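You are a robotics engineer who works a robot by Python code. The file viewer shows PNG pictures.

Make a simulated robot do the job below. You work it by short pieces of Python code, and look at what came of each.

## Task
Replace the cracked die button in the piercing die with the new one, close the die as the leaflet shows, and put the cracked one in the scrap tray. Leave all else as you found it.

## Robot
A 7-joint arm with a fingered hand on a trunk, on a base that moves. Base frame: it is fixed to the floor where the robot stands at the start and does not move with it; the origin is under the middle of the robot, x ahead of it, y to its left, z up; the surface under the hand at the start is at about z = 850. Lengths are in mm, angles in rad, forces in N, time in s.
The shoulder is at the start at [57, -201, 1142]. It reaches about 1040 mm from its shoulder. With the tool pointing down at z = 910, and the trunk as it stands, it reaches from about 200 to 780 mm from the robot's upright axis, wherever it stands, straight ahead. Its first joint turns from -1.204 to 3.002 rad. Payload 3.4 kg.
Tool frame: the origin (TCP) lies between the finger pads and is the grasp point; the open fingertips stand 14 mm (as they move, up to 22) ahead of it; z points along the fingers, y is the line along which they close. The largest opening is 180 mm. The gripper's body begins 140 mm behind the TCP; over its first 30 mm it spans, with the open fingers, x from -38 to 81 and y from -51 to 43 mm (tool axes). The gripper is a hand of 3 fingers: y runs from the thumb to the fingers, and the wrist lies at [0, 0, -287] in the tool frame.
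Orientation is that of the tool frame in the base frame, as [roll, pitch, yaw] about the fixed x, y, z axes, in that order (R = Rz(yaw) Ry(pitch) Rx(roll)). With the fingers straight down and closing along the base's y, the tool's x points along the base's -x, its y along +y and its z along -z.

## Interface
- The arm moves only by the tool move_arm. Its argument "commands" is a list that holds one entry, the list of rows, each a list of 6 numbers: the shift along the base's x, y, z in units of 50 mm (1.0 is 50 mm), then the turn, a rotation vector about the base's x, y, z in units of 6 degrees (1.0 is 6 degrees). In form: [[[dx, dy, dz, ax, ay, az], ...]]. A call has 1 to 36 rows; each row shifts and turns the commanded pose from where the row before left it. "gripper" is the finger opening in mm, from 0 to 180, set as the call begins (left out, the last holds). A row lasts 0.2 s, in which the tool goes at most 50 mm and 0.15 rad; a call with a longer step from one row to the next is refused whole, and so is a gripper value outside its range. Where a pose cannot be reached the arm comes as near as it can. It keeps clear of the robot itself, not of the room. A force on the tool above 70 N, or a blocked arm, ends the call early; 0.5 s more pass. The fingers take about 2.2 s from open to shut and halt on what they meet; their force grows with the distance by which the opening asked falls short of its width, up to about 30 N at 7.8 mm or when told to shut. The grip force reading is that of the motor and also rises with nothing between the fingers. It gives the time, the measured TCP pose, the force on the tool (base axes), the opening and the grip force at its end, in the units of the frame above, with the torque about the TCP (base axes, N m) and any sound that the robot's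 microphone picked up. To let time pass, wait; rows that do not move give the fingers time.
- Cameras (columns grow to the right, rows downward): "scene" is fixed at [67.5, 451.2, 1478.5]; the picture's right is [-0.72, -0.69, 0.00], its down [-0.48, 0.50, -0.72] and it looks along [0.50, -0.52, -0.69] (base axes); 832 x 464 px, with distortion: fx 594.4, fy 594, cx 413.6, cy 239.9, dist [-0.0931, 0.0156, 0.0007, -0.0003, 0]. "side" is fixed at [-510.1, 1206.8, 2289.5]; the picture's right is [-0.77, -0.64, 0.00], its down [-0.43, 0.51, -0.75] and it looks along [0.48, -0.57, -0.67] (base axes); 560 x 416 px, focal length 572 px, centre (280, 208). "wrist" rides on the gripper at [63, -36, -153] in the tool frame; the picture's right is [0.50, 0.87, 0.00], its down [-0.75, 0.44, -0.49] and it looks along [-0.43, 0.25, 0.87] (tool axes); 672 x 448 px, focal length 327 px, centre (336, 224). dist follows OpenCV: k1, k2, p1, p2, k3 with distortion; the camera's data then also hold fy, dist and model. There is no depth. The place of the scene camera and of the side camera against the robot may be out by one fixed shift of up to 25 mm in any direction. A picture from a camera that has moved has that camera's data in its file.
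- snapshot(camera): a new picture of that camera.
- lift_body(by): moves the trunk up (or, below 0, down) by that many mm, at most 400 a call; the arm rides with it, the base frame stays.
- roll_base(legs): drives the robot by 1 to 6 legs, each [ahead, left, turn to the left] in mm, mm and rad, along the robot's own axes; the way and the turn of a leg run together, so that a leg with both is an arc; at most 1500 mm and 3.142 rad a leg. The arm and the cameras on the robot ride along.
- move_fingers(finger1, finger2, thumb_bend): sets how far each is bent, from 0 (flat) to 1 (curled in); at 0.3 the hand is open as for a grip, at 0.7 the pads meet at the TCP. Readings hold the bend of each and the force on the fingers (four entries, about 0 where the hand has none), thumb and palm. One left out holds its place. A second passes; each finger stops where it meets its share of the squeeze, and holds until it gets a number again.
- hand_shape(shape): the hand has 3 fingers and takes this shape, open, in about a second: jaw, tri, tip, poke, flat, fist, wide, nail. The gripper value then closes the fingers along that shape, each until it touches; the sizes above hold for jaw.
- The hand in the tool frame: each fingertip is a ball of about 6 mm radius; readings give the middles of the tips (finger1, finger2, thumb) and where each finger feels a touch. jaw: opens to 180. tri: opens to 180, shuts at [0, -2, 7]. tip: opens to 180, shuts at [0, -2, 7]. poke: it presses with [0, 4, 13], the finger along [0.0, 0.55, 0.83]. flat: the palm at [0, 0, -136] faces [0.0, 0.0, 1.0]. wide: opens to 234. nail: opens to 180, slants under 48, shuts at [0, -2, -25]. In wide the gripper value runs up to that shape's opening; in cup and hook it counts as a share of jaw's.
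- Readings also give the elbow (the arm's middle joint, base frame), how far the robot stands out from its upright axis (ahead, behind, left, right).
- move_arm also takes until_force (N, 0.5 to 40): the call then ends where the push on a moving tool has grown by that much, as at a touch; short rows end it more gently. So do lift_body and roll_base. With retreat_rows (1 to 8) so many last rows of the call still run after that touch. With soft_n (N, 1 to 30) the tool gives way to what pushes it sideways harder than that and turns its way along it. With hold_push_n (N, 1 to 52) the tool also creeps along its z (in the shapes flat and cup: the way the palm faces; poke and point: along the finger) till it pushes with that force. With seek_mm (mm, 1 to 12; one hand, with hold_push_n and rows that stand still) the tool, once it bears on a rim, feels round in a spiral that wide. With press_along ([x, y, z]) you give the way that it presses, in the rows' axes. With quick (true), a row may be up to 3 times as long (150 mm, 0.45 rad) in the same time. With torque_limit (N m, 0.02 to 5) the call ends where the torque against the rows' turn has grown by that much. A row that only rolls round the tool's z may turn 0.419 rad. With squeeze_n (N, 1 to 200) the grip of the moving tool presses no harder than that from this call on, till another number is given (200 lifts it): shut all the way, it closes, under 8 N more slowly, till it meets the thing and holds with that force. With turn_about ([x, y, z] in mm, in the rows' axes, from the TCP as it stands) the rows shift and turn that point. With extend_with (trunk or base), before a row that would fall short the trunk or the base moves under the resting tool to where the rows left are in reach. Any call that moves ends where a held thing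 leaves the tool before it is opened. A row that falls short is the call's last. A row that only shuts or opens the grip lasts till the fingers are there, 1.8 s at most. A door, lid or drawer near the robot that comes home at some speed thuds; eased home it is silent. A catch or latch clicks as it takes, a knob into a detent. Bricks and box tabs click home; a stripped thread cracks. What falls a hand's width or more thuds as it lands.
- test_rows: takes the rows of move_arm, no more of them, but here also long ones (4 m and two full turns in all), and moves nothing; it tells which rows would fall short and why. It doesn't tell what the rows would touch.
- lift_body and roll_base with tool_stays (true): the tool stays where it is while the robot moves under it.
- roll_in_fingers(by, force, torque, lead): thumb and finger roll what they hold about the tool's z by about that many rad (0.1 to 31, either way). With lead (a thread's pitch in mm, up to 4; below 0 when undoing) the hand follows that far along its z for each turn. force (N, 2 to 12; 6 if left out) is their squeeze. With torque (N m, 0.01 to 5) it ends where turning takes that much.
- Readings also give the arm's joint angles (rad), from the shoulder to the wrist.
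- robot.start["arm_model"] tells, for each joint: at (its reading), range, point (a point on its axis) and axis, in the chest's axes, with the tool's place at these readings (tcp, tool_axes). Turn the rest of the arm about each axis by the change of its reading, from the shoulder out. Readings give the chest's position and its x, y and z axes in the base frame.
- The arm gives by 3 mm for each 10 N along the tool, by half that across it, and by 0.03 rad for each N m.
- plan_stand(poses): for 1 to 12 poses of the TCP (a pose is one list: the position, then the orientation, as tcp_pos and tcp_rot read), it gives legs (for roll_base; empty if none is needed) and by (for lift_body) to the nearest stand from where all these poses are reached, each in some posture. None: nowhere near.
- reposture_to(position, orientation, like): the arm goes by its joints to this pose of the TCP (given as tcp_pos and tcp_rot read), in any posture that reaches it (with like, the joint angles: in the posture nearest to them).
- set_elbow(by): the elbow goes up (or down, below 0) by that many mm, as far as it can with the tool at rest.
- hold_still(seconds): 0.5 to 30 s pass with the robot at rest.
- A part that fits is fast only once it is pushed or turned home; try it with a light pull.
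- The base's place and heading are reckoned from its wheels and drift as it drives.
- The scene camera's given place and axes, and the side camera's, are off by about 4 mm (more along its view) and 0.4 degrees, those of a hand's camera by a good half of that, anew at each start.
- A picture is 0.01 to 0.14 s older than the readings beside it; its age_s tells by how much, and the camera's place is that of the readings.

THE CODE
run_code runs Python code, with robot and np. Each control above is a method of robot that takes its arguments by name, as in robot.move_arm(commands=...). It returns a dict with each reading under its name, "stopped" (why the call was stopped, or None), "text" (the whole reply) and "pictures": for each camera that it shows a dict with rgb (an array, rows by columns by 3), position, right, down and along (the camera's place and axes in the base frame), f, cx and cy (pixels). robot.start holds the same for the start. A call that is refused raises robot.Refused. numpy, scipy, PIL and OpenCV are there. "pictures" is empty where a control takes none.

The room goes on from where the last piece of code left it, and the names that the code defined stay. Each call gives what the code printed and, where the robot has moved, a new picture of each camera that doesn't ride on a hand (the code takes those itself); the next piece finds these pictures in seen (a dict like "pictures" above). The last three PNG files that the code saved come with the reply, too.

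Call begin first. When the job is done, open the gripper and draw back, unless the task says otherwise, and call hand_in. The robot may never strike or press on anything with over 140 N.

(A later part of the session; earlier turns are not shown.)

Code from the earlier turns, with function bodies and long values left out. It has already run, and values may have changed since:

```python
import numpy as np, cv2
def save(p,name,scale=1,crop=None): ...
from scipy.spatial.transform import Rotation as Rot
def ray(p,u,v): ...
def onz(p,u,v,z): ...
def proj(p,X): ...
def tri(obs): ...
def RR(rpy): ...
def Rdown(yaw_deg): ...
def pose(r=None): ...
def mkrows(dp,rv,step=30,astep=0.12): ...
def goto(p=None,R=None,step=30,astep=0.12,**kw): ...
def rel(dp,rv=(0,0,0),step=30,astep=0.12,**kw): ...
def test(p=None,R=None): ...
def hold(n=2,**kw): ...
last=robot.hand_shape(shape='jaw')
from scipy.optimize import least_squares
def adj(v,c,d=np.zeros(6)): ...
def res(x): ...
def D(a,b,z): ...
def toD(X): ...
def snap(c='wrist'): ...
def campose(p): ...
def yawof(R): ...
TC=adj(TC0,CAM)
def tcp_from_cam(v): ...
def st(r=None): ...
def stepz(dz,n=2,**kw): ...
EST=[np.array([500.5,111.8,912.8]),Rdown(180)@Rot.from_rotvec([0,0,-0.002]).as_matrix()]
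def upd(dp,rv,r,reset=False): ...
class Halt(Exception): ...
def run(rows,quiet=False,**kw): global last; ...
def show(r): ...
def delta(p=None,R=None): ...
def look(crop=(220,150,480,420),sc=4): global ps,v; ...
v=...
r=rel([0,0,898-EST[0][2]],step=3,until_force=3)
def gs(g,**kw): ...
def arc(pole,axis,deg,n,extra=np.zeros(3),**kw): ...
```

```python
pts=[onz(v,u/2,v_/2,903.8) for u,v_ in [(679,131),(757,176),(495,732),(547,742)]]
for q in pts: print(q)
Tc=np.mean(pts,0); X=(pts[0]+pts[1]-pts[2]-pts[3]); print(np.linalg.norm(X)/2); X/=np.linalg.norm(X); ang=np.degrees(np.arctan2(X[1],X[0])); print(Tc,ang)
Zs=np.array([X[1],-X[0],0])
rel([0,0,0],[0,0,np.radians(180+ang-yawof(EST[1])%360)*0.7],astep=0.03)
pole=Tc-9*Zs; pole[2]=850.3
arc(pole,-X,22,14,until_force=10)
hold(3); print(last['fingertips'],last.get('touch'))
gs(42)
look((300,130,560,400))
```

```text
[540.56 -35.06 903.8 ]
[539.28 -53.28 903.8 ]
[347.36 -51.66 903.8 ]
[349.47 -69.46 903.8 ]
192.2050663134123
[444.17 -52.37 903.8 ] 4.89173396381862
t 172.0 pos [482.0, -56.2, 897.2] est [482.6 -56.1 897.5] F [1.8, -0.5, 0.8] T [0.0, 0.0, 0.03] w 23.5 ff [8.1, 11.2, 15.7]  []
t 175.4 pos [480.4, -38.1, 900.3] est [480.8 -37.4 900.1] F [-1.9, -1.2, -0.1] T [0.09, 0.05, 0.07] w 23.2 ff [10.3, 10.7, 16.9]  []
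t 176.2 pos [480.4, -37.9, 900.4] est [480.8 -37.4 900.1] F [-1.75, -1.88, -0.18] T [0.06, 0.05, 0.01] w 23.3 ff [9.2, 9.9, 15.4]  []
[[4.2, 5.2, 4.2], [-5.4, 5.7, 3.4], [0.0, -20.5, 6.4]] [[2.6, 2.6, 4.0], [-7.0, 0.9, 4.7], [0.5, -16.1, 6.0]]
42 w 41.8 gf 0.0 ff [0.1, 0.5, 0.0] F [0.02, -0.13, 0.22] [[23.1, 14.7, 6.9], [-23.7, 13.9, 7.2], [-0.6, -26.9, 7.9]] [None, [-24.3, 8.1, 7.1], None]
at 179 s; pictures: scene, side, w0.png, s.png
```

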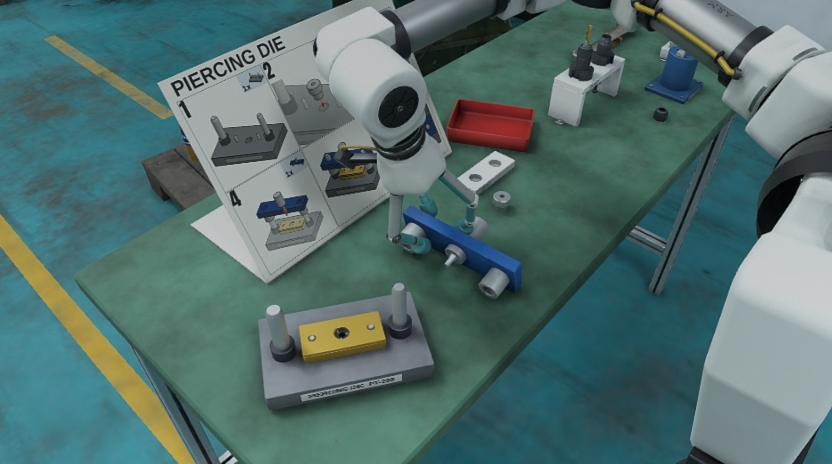

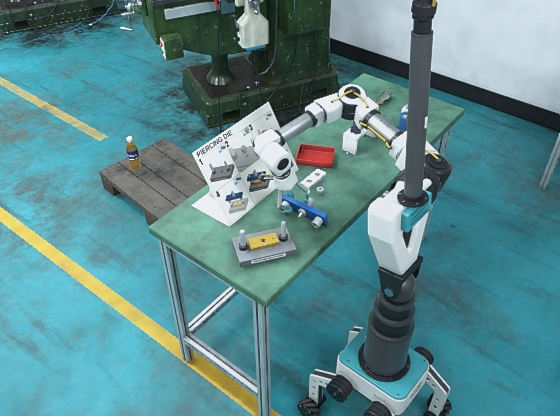

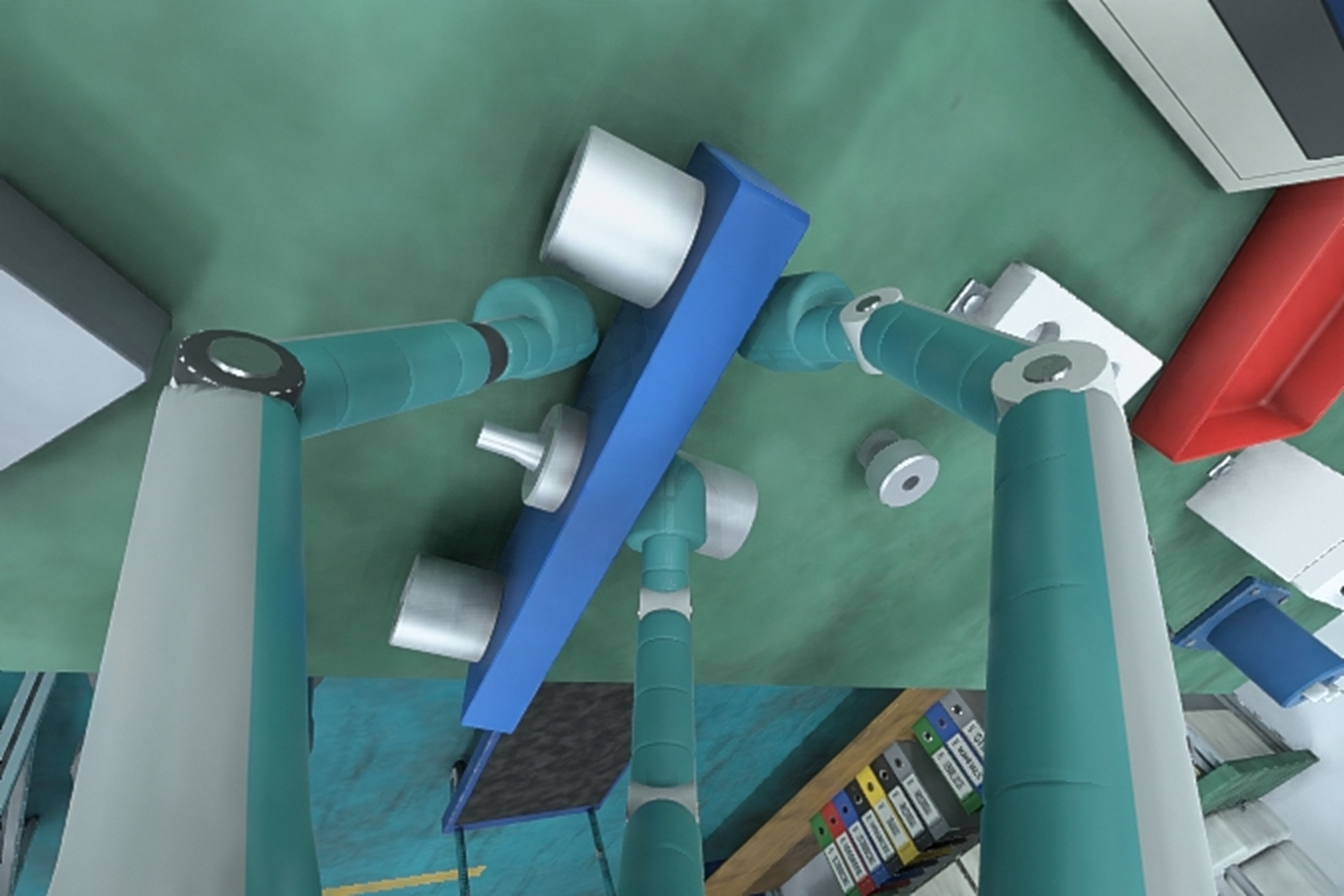

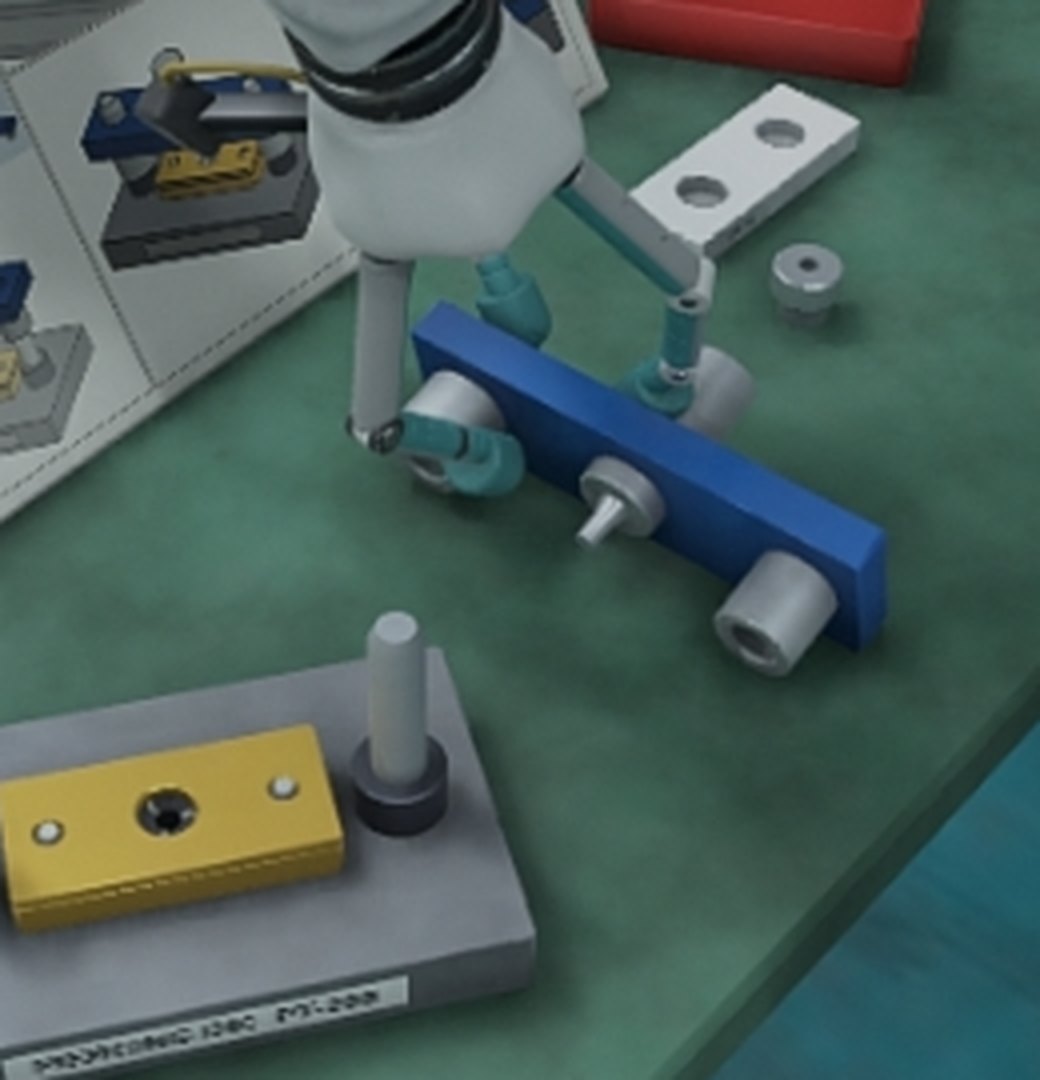

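```python
rel(-Zs*9,step=1.5,until_force=6)
hold(3); print(last['fingertips'],last.get('touch'))
pA=snap('scene')
rel(Zs*5,step=1.5)
hold(3); print(last['fingertips'],last.get('touch'))
look((300,130,560,400))
save(pA,'s2.png',4,(300,130,560,400))
```

```text
t 180.8 pos [480.6, -30.9, 898.2] est [480.2 -29.  899.7] F [1.2, -2.4, 0.4] T [0.01, 0.04, 0.04] w 42.0 ff [0.2, 3.0, 0.1]  []
t 181.7 pos [480.7, -30.8, 898.6] est [480.2 -29.  899.7] F [1.49, -2.04, 1.58] T [-0.07, 0.03, 0.06] w 42.0 ff [0.0, 3.6, 0.1]  []
[[23.1, 14.7, 6.9], [-24.6, 13.9, 6.7], [-0.6, -26.9, 7.9]] [None, [-25.6, 9.8, 8.2], None]
t 183.2 pos [481.6, -33.6, 900.9] est [480.8 -33.9 900. ] F [1.0, 0.3, 1.9] T [-0.03, 0.05, -0.02] w 41.4 ff [0.1, 2.2, 0.1]  []
t 183.9 pos [481.8, -33.9, 900.5] est [480.8 -33.9 900. ] F [0.45, 0.06, 0.97] T [0.0, -0.02, -0.02] w 41.8 ff [0.0, 0.9, 0.0]  []
[[23.1, 14.7, 6.9], [-24.2, 14.6, 6.7], [-0.6, -26.9, 7.9]] [None, [-29.5, 11.4, 8.7], None]
at 184 s; pictures: scene, side, w0.png, s.png, s2.png
```

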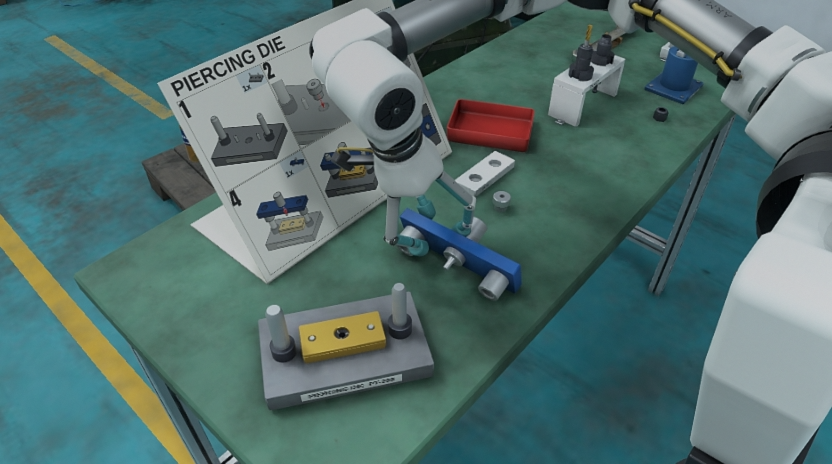

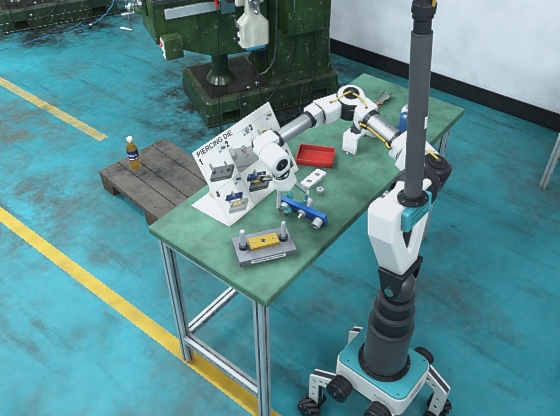

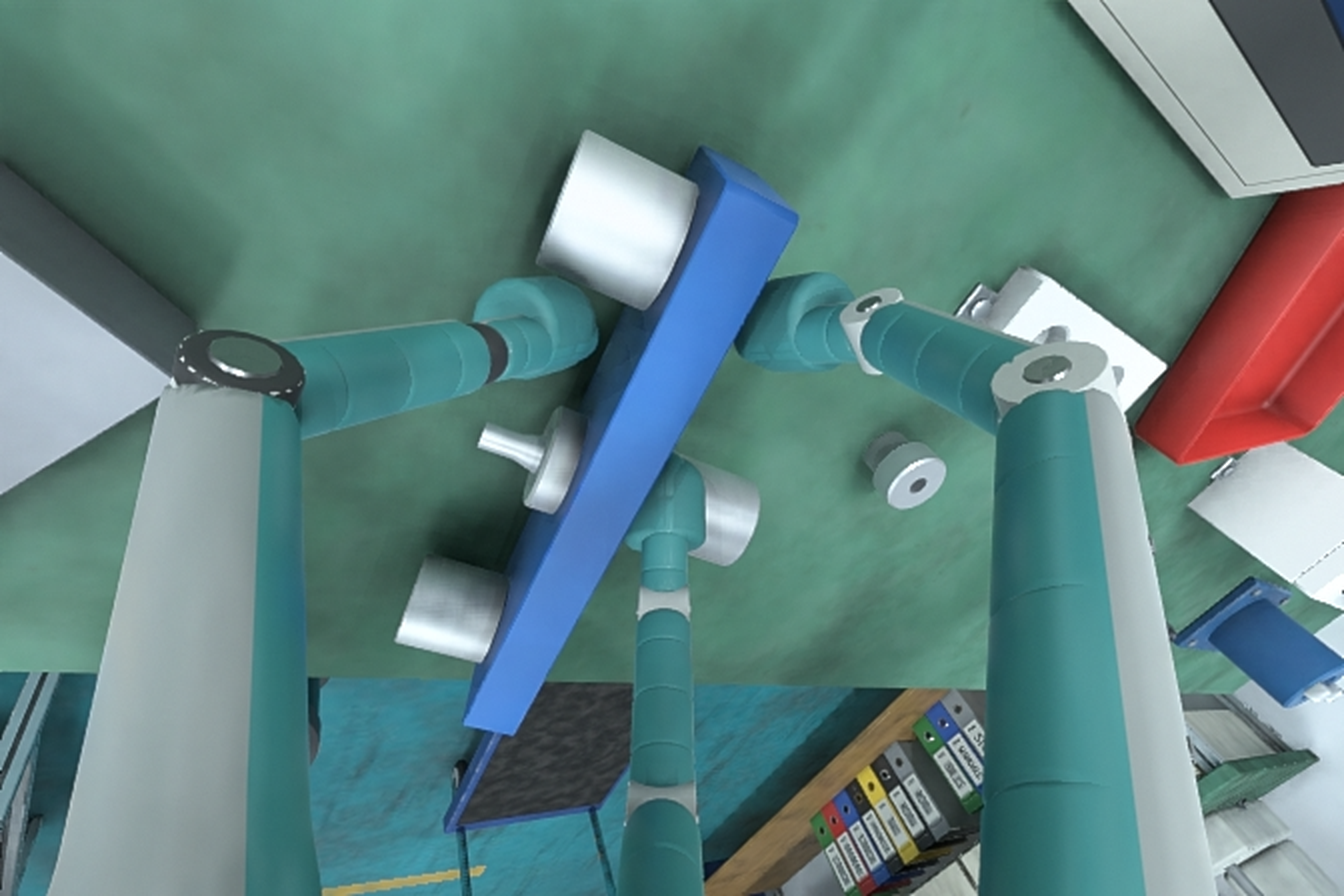

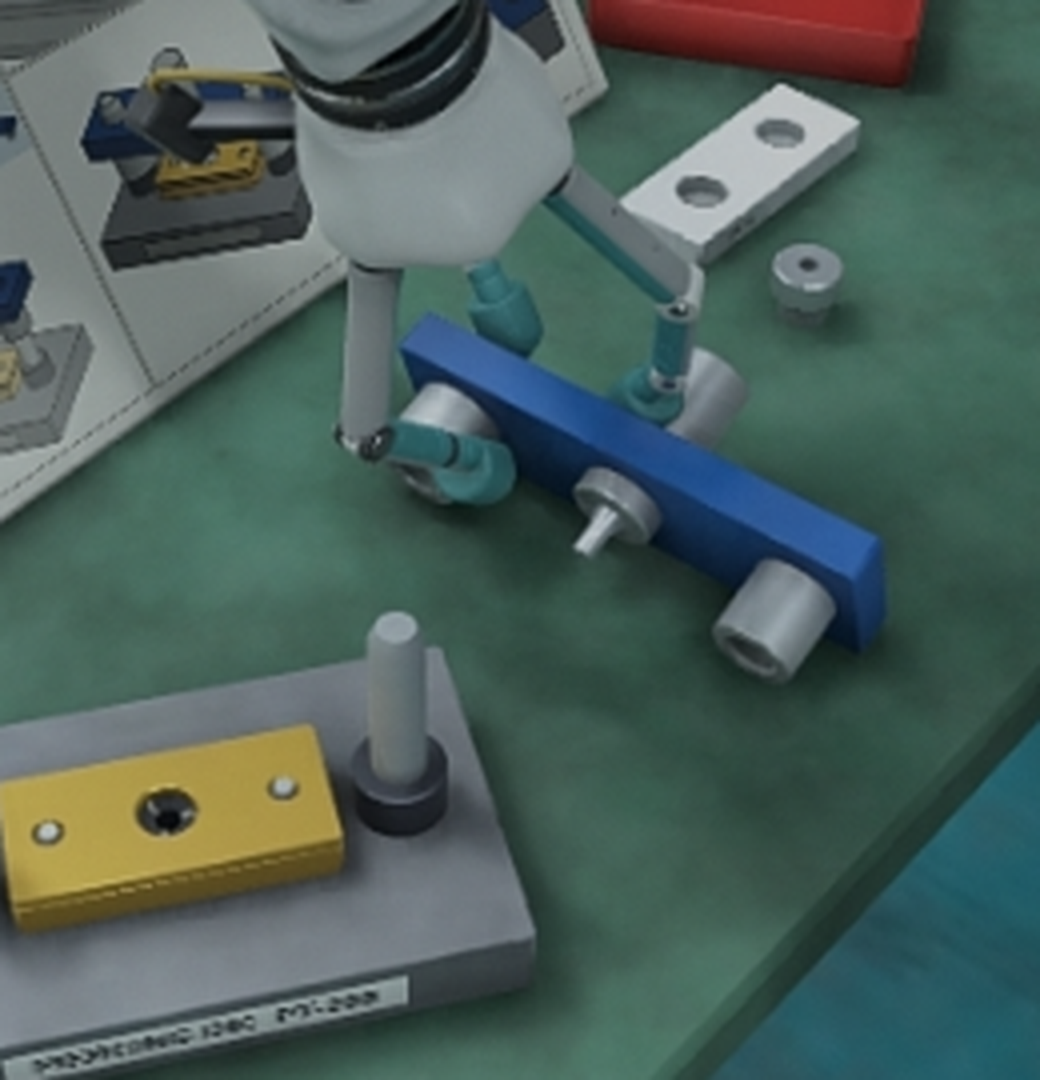

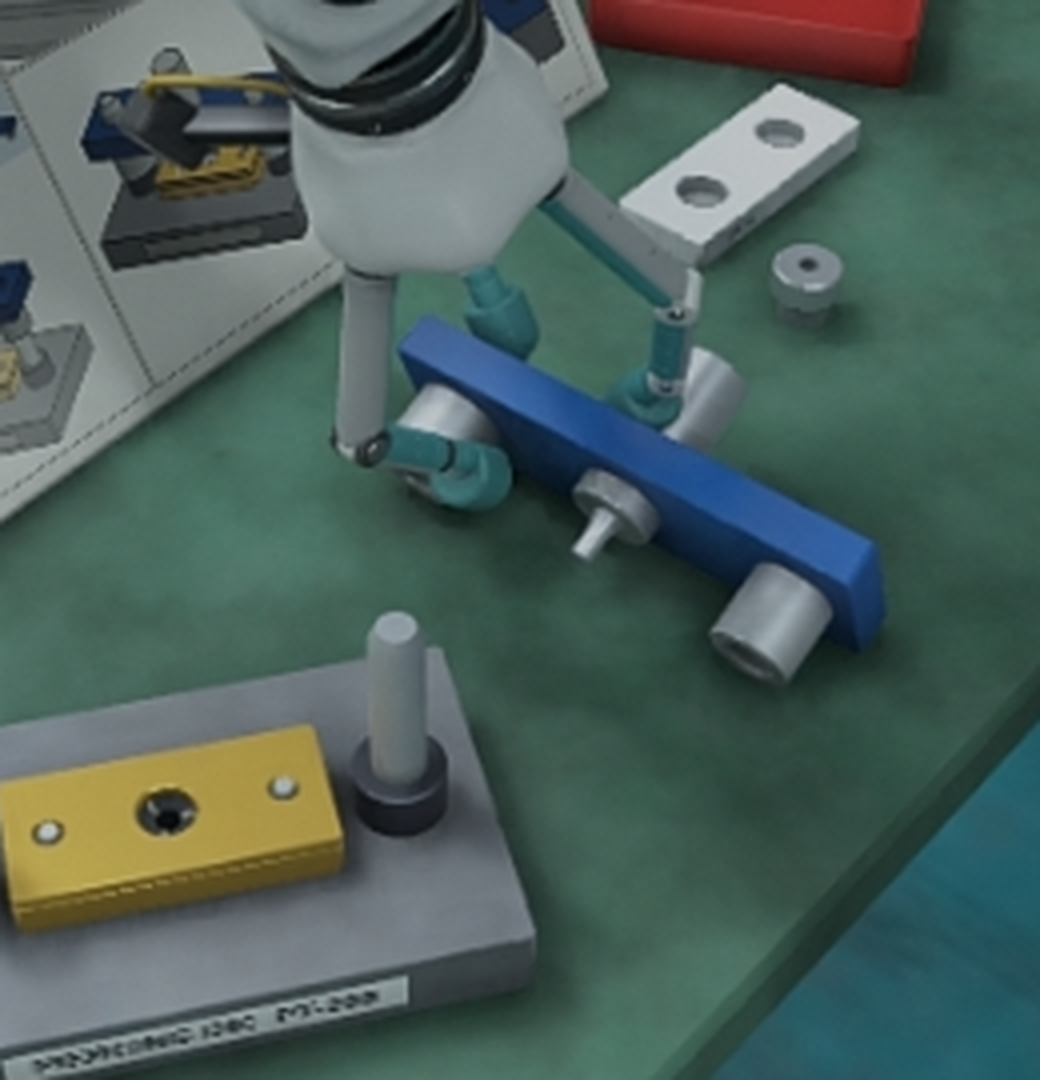

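```python
back=-EST[1][:,2]
rel(back*5,step=1.5); hold(3); print(last.get('touch'))
rel(-Zs*5,step=1.2,until_force=5); hold(3); print(last.get('touch'))
pA=snap('scene')
rel(Zs*3+back*3,step=1.0); hold(3); print(last.get('touch'))
rel(back*20,step=2); hold(3)
look((300,130,560,400))
save(pA,'s2.png',4,(300,130,560,400))
```

```text
t 185.2 pos [481.4, -32.4, 904.3] est [480.8 -32.1 904.5] F [-0.1, 0.4, 0.3] T [0.03, 0.01, -0.01] w 41.7 ff [0.0, 0.0, 0.0]  []
t 185.8 pos [481.5, -32.4, 904.4] est [480.8 -32.1 904.5] F [-0.16, -0.19, 0.25] T [-0.02, 0.01, 0.0] w 41.7 ff [0.0, 0.1, 0.0]  []
None
t 187.5 pos [481.8, -26.5, 904.5] est [480.7 -27.  904.5] F [0.3, -1.1, -0.3] T [0.0, 0.03, 0.0] w 42.3 ff [0.0, 1.3, 0.0]  []
t 188.2 pos [481.7, -26.7, 904.5] est [480.7 -27.  904.5] F [0.21, -1.85, -0.08] T [-0.05, 0.02, 0.05] w 42.1 ff [0.0, 2.2, 0.1]  []
[None, [-24.1, 9.5, 6.3], None]
t 189.6 pos [481.2, -29.1, 905.8] est [480.9 -28.9 907. ] F [-0.2, -2.2, -0.5] T [-0.02, -0.01, 0.04] w 41.5 ff [0.1, 1.4, 0.0]  []
t 190.3 pos [481.3, -28.9, 905.9] est [480.9 -28.9 907. ] F [0.09, -1.06, 0.12] T [0.03, 0.0, 0.01] w 41.6 ff [0.0, 0.8, 0.1]  []
[None, [-23.6, 6.9, 7.1], None]
t 192.9 pos [480.1, -21.2, 925.9] est [480.2 -21.4 925.6] F [0.6, 0.1, -0.1] T [0.03, -0.03, -0.02] w 41.3 ff [0.0, 0.0, 0.0]  []
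t 193.6 pos [480.2, -21.1, 926.0] est [480.2 -21.4 925.6] F [0.17, 0.14, 0.14] T [0.0, 0.04, 0.0] w 41.3 ff [0.1, 0.0, 0.0]  []
at 194 s; pictures: scene, side, w0.png, s.png, s2.png
```

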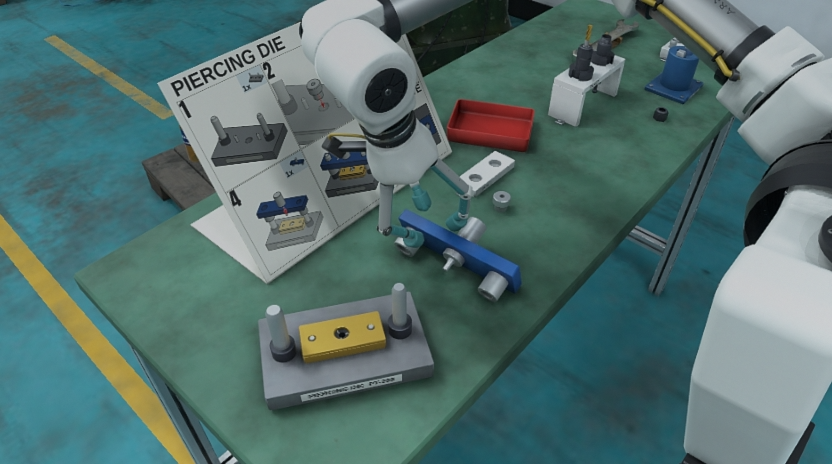

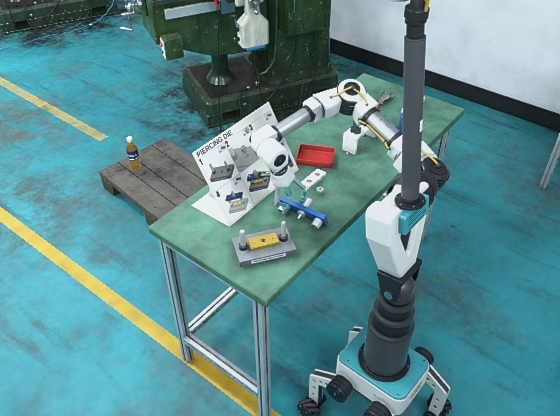

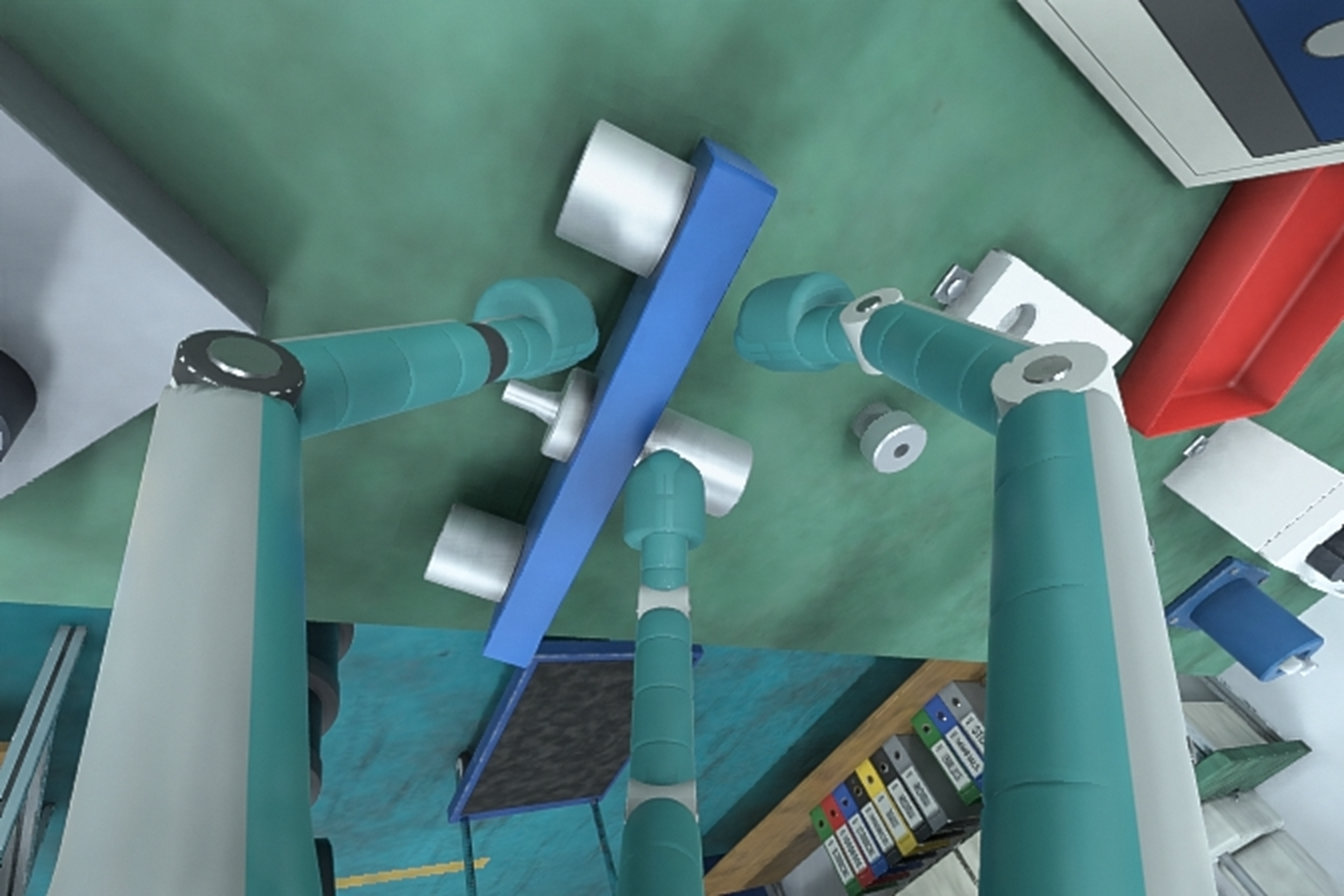

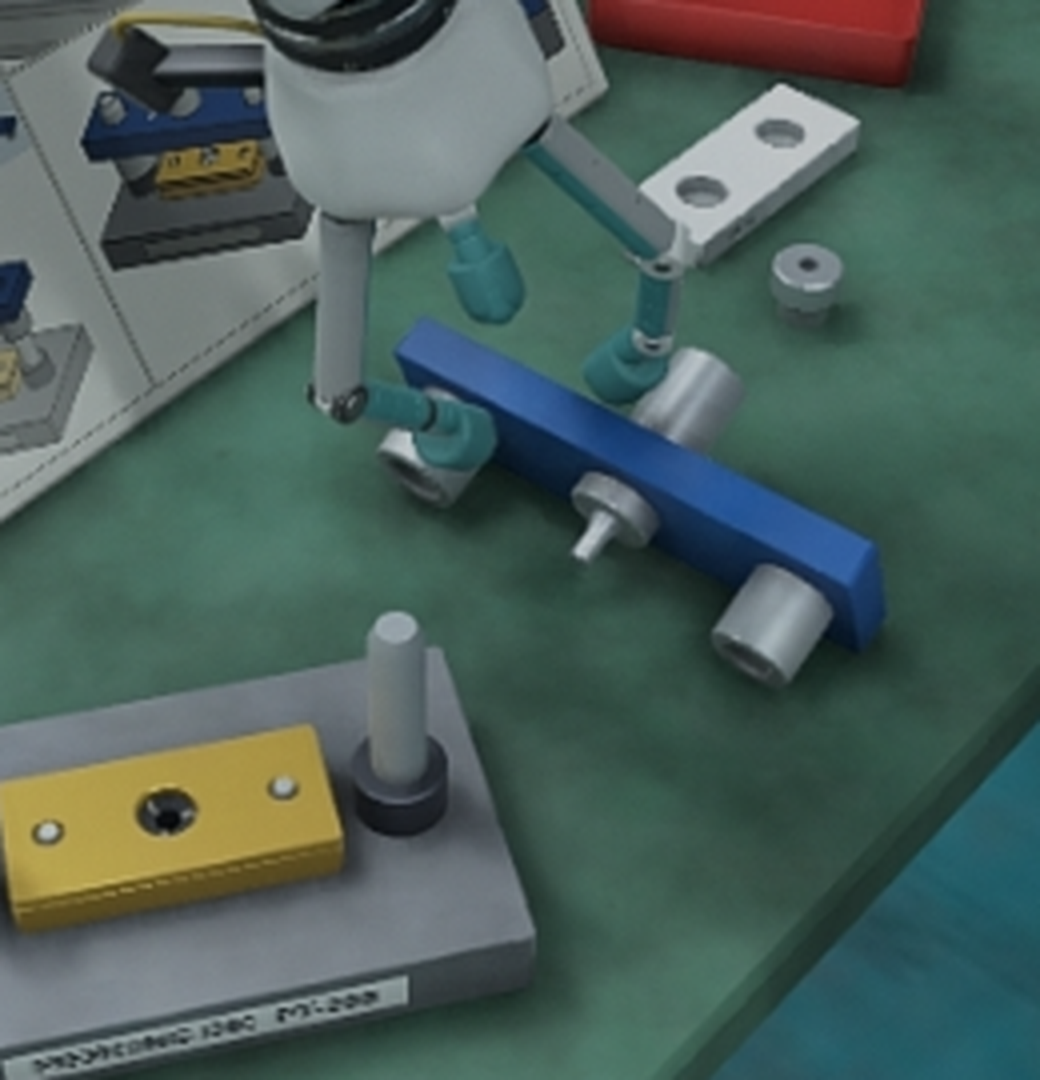

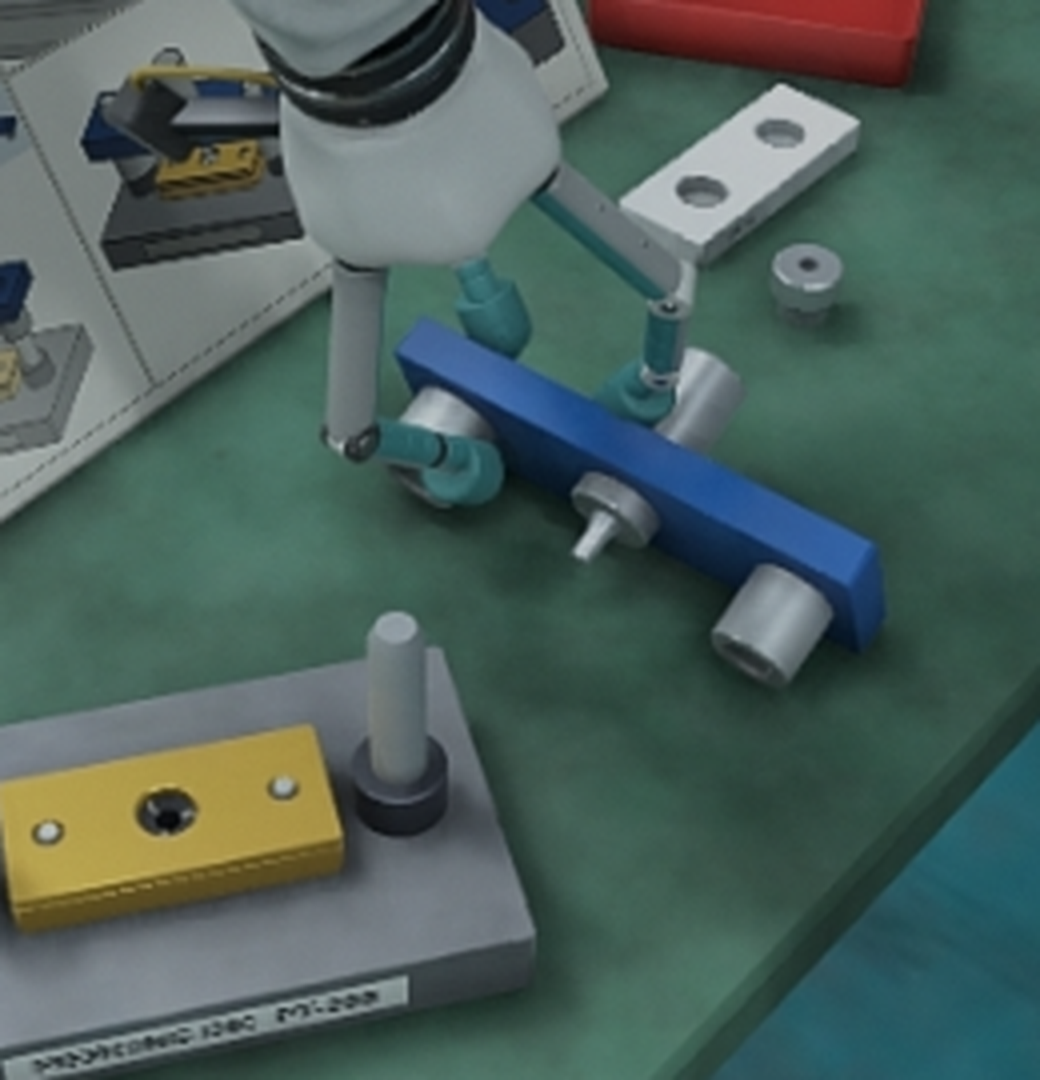

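```python
vB=v
rel(back*60,step=15)
goto([450,-70,1000],Rdown(185),gripper=120); hold(2,quiet=True)
vB2=snap(); save(vB2,'w0.png',2)
sd=snap('side'); sc=snap('scene')
print('rack',onz(sc,577,125,850),onz(sc,549,114,850),onz(sc,617,96,850),'drill',tri([(sc,590,25),(sd,355,115)]))
def Rtilt(yaw,t):
    R0=Rdown(yaw); return Rot.from_rotvec(R0[:,0]*np.radians(t)).as_matrix()@R0
print(Rtilt(187,52))
t=test([447,-110,990],Rtilt(187,52))
```

```text
t 195.3 pos [474.5, 3.8, 979.6] est [477.6   1.6 980.9] F [0.1, -0.5, 0.5] T [0.0, 0.0, 0.0] w 41.3 ff [0.0, 0.0, 0.0]  []
t 196.7 pos [449.6, -67.0, 998.4] est [449.9 -69.4 999.7] F [0.7, 1.0, -0.1] T [0.0, -0.02, -0.02] w 120.4 ff [0.1, 0.0, 0.0]  []
rack [ 515.31 -480.5   850.  ] [ 577.5  -475.58  850.  ] [ 514.91 -638.2   850.  ] drill (array([ 516.47, -467.68, 1053.7 ]), [6.9, 6.9])
[[ 0.99  0.08 -0.1 ]
 [ 0.12 -0.61  0.78]
 [ 0.   -0.79 -0.62]]
every row is in reach
fingertips at the last pose, as now bent (base frame): [[505.0, -118.0, 961.0], [391.0, -132.0, 961.0], [441.0, -64.0, 1039.0]]
at 197 s; pictures: scene, side, w0.png
```

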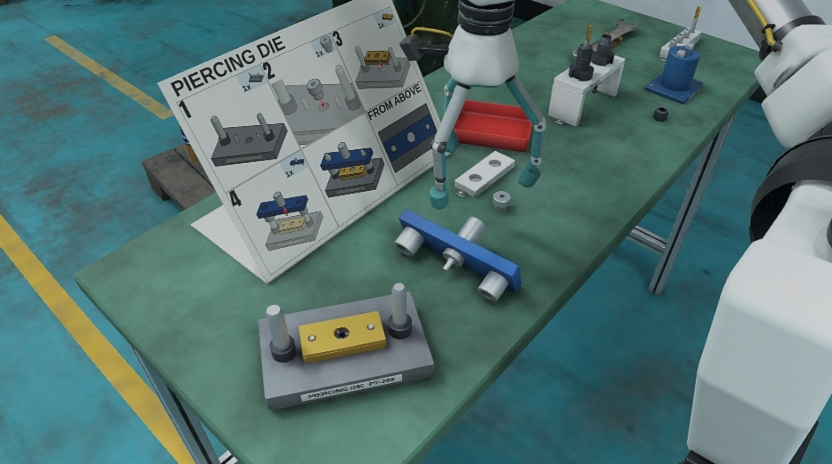

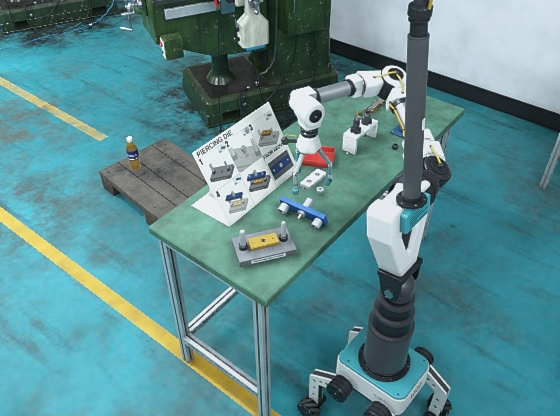

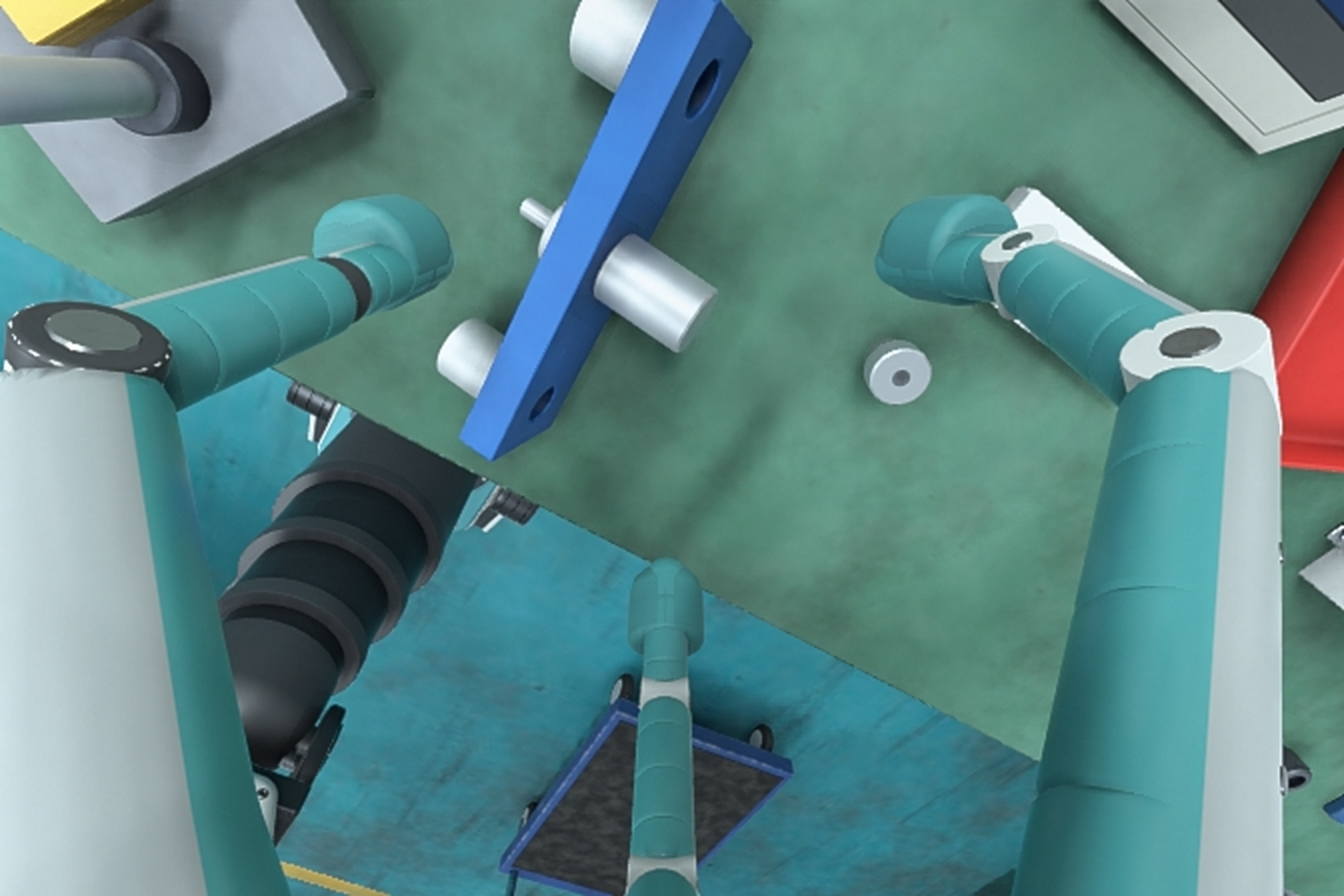

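```python
goto([447,-100,1000],Rtilt(187,52),astep=0.08,gripper=60); hold(2)
print(last['joint angles'],last['elbow'],last['stands out'])
vB3=snap(); save(vB3,'w0.png',2)
```

```text
t 200.8 pos [447.6, -98.7, 1001.6] est [ 447.1  -99.7 1000.3] F [-0.4, 0.1, 0.0] T [-0.01, 0.0, 0.01] w 60.3 ff [0.0, 0.0, 0.0]  []
t 201.2 pos [447.4, -98.5, 1001.6] est [ 447.1  -99.7 1000.3] F [0.23, 0.01, -0.05] T [-0.02, -0.01, 0.0] w 60.3 ff [0.0, 0.0, 0.0]  []
[1.665, 1.255, -1.56, 1.953, -0.766, 1.119, -1.196] [205.2, -557.1, 1137.4] [560.0, 255.0, 238.0, 636.0]
at 201 s; pictures: scene, side, w0.png
```

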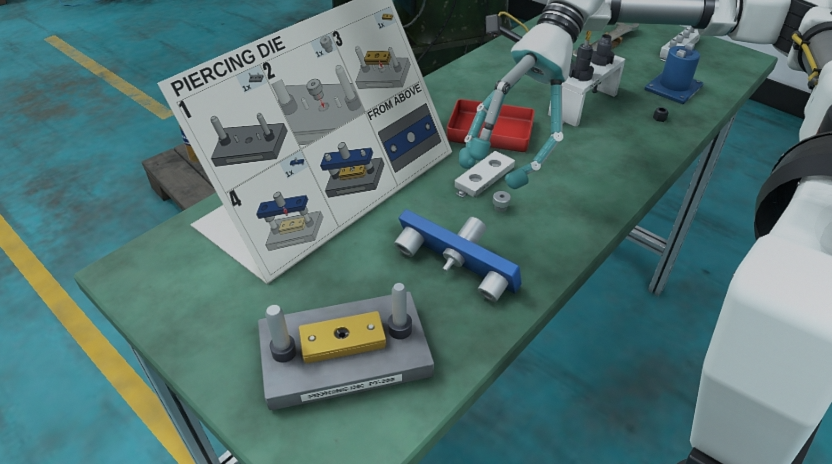

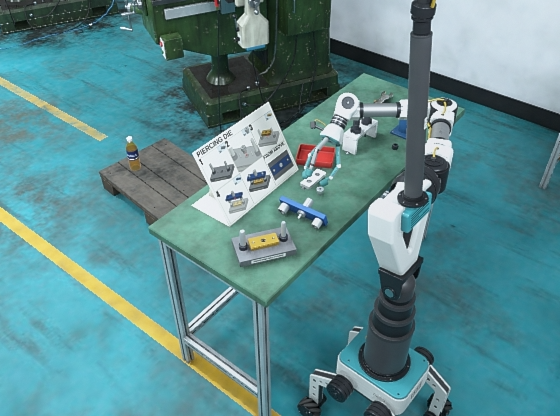

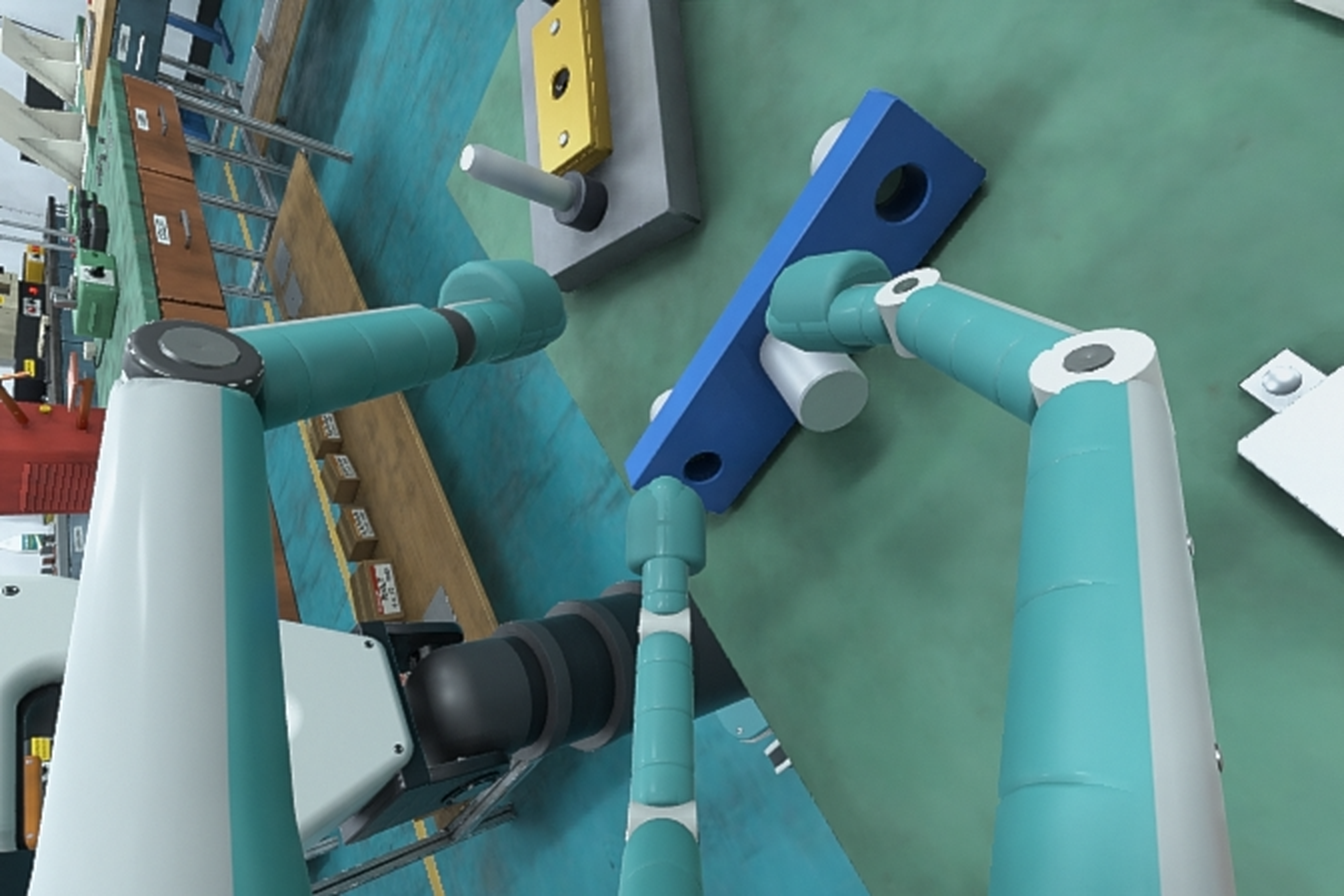

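```python
TM=dict(LhU=(96,27,-18),LhT=(96,27,0),LlU=(96,-27,-18),LlT=(96,-27,0),RhU=(-96,27,-18),RhT=(-96,27,0),RlU=(-96,-27,-18),RlT=(-96,-27,0),hL=(73,0,0),hR=(-73,0,0),sh=(0,0,40),bL=(73,0,-46),bR=(-73,0,-46),pu=(0,0,-45))
def fit(obs,p0,R0,M=TM,verbose=True):
    def f(x):
        R=Rot.from_rotvec(x[3:]).as_matrix()@R0; r=[]
        for vv,o in obs:
            for n,uv in o.items(): r+=list(proj(vv,x[:3]+R@np.array(M[n],float))[0]*2-uv)
        return np.array(r)
    s=least_squares(f,np.r_[p0,0,0,0]); R=Rot.from_rotvec(s.x[3:]).as_matrix()@R0
    if verbose: print('res',s.fun.round(0))
    return s.x[:3],R
R0=Rot.from_euler('xz',[67,7],degrees=True).as_matrix()
Tp,TR=fit([(vB,dict(LhT=(777,192),RhU=(484,655),RhT=(526,668),LlU=(707,138))),
 (vB2,dict(RhU=(460,437),RhT=(492,461),RlT=(552,424),LlT=(752,40),hL=(703,89),hR=(541,403),sh=(698,321))),
 (vB3,dict(LhU=(869,91),LhT=(898,96),LlT=(986,174),RhU=(625,466),RhT=(636,491),RlT=(718,514),hL=(902,192),hR=(702,466),sh=(833,401)))],[444,-50,882],R0)
print(Tp,TR,Rot.from_matrix(TR).as_euler('xyz',degrees=True))
for n in ['LlU','RlU','sh']: print(n,Tp+TR@TM[n])
print(Tp+TR@[73,-16,-46],Tp+TR@[-73,-14,-46])
print(tri([(vB2,698/2,321/2),(vB3,833/2,401/2)]))
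```

```text
res [ 1.  3. -6.  2. -2.  2. -6. -1. -1.  2. -1.  2. -2.  3.  3. -1.  2. -2.  2.  2. -4. -2.  3. -5. -1.  1.  4. -4.  2.  2. -2.  1.  6.  2.  3.  1.  3.  5.  0.
 -1.]
[441.   -47.87 881.9 ] [[ 0.99 -0.05  0.09]
 [ 0.1   0.35 -0.93]
 [ 0.01  0.94  0.35]] [69.64 -0.65  5.73]
LlU [536.12 -30.8  851.41]
RlU [345.09 -49.98 849.24]
sh [444.59 -85.2  895.81]
[510.23  -3.17 851.72] [364.88 -17.07 851.95]
(array([445.14, -86.39, 897.74]), [0.2, 0.2])
at 201 s; pictures: none, as the robot has not moved
```

```python
Tp=Tp+np.array([0.3,-0.5,0.7])
Z=TR[:,2]; G=Tp+22*Z
Rg=Rtilt(185.7,55); tcp=G-7*Rg[:,2]
goto(tcp+Z*45+np.array([0,0,30]),Rg,step=15,gripper=52)
goto(tcp+Z*45,Rg,step=8,until_force=4)
print(last['joint angles'],last['elbow'])
r=goto(tcp,Rg,step=4,until_force=3)
hold(3)
look((360,100,600,340))
print(proj(v,Tp+40*Z)*2)
```

```text
t 202.8 pos [447.1, -116.8, 940.8] est [ 447.7 -116.6  940.1] F [0.3, 0.3, 0.3] T [-0.04, 0.01, -0.01] w 51.6 ff [0.0, 0.1, 0.0]  []
t 204.5 pos [449.2, -117.2, 910.1] est [ 448.1 -116.7  910. ] F [0.7, 0.2, 0.1] T [0.01, 0.01, -0.03] w 51.6 ff [0.0, 0.0, 0.0]  []
[1.45, 1.302, -1.599, 1.929, -0.75, 0.998, -1.433] [188.0, -562.8, 1110.7]
t 207.5 pos [442.3, -74.6, 892.5] est [443.5 -74.6 893.9] F [0.3, 0.8, 0.2] T [-0.01, 0.0, -0.01] w 51.6 ff [0.1, 0.0, 0.1]  []
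t 208.1 pos [442.4, -74.5, 892.6] est [443.5 -74.6 893.9] F [-0.04, -0.18, 0.13] T [0.01, -0.01, 0.0] w 51.6 ff [0.0, 0.0, 0.1]  []
[[674.86 416.96]]
at 208 s; pictures: scene, side, w0.png, s.png
```

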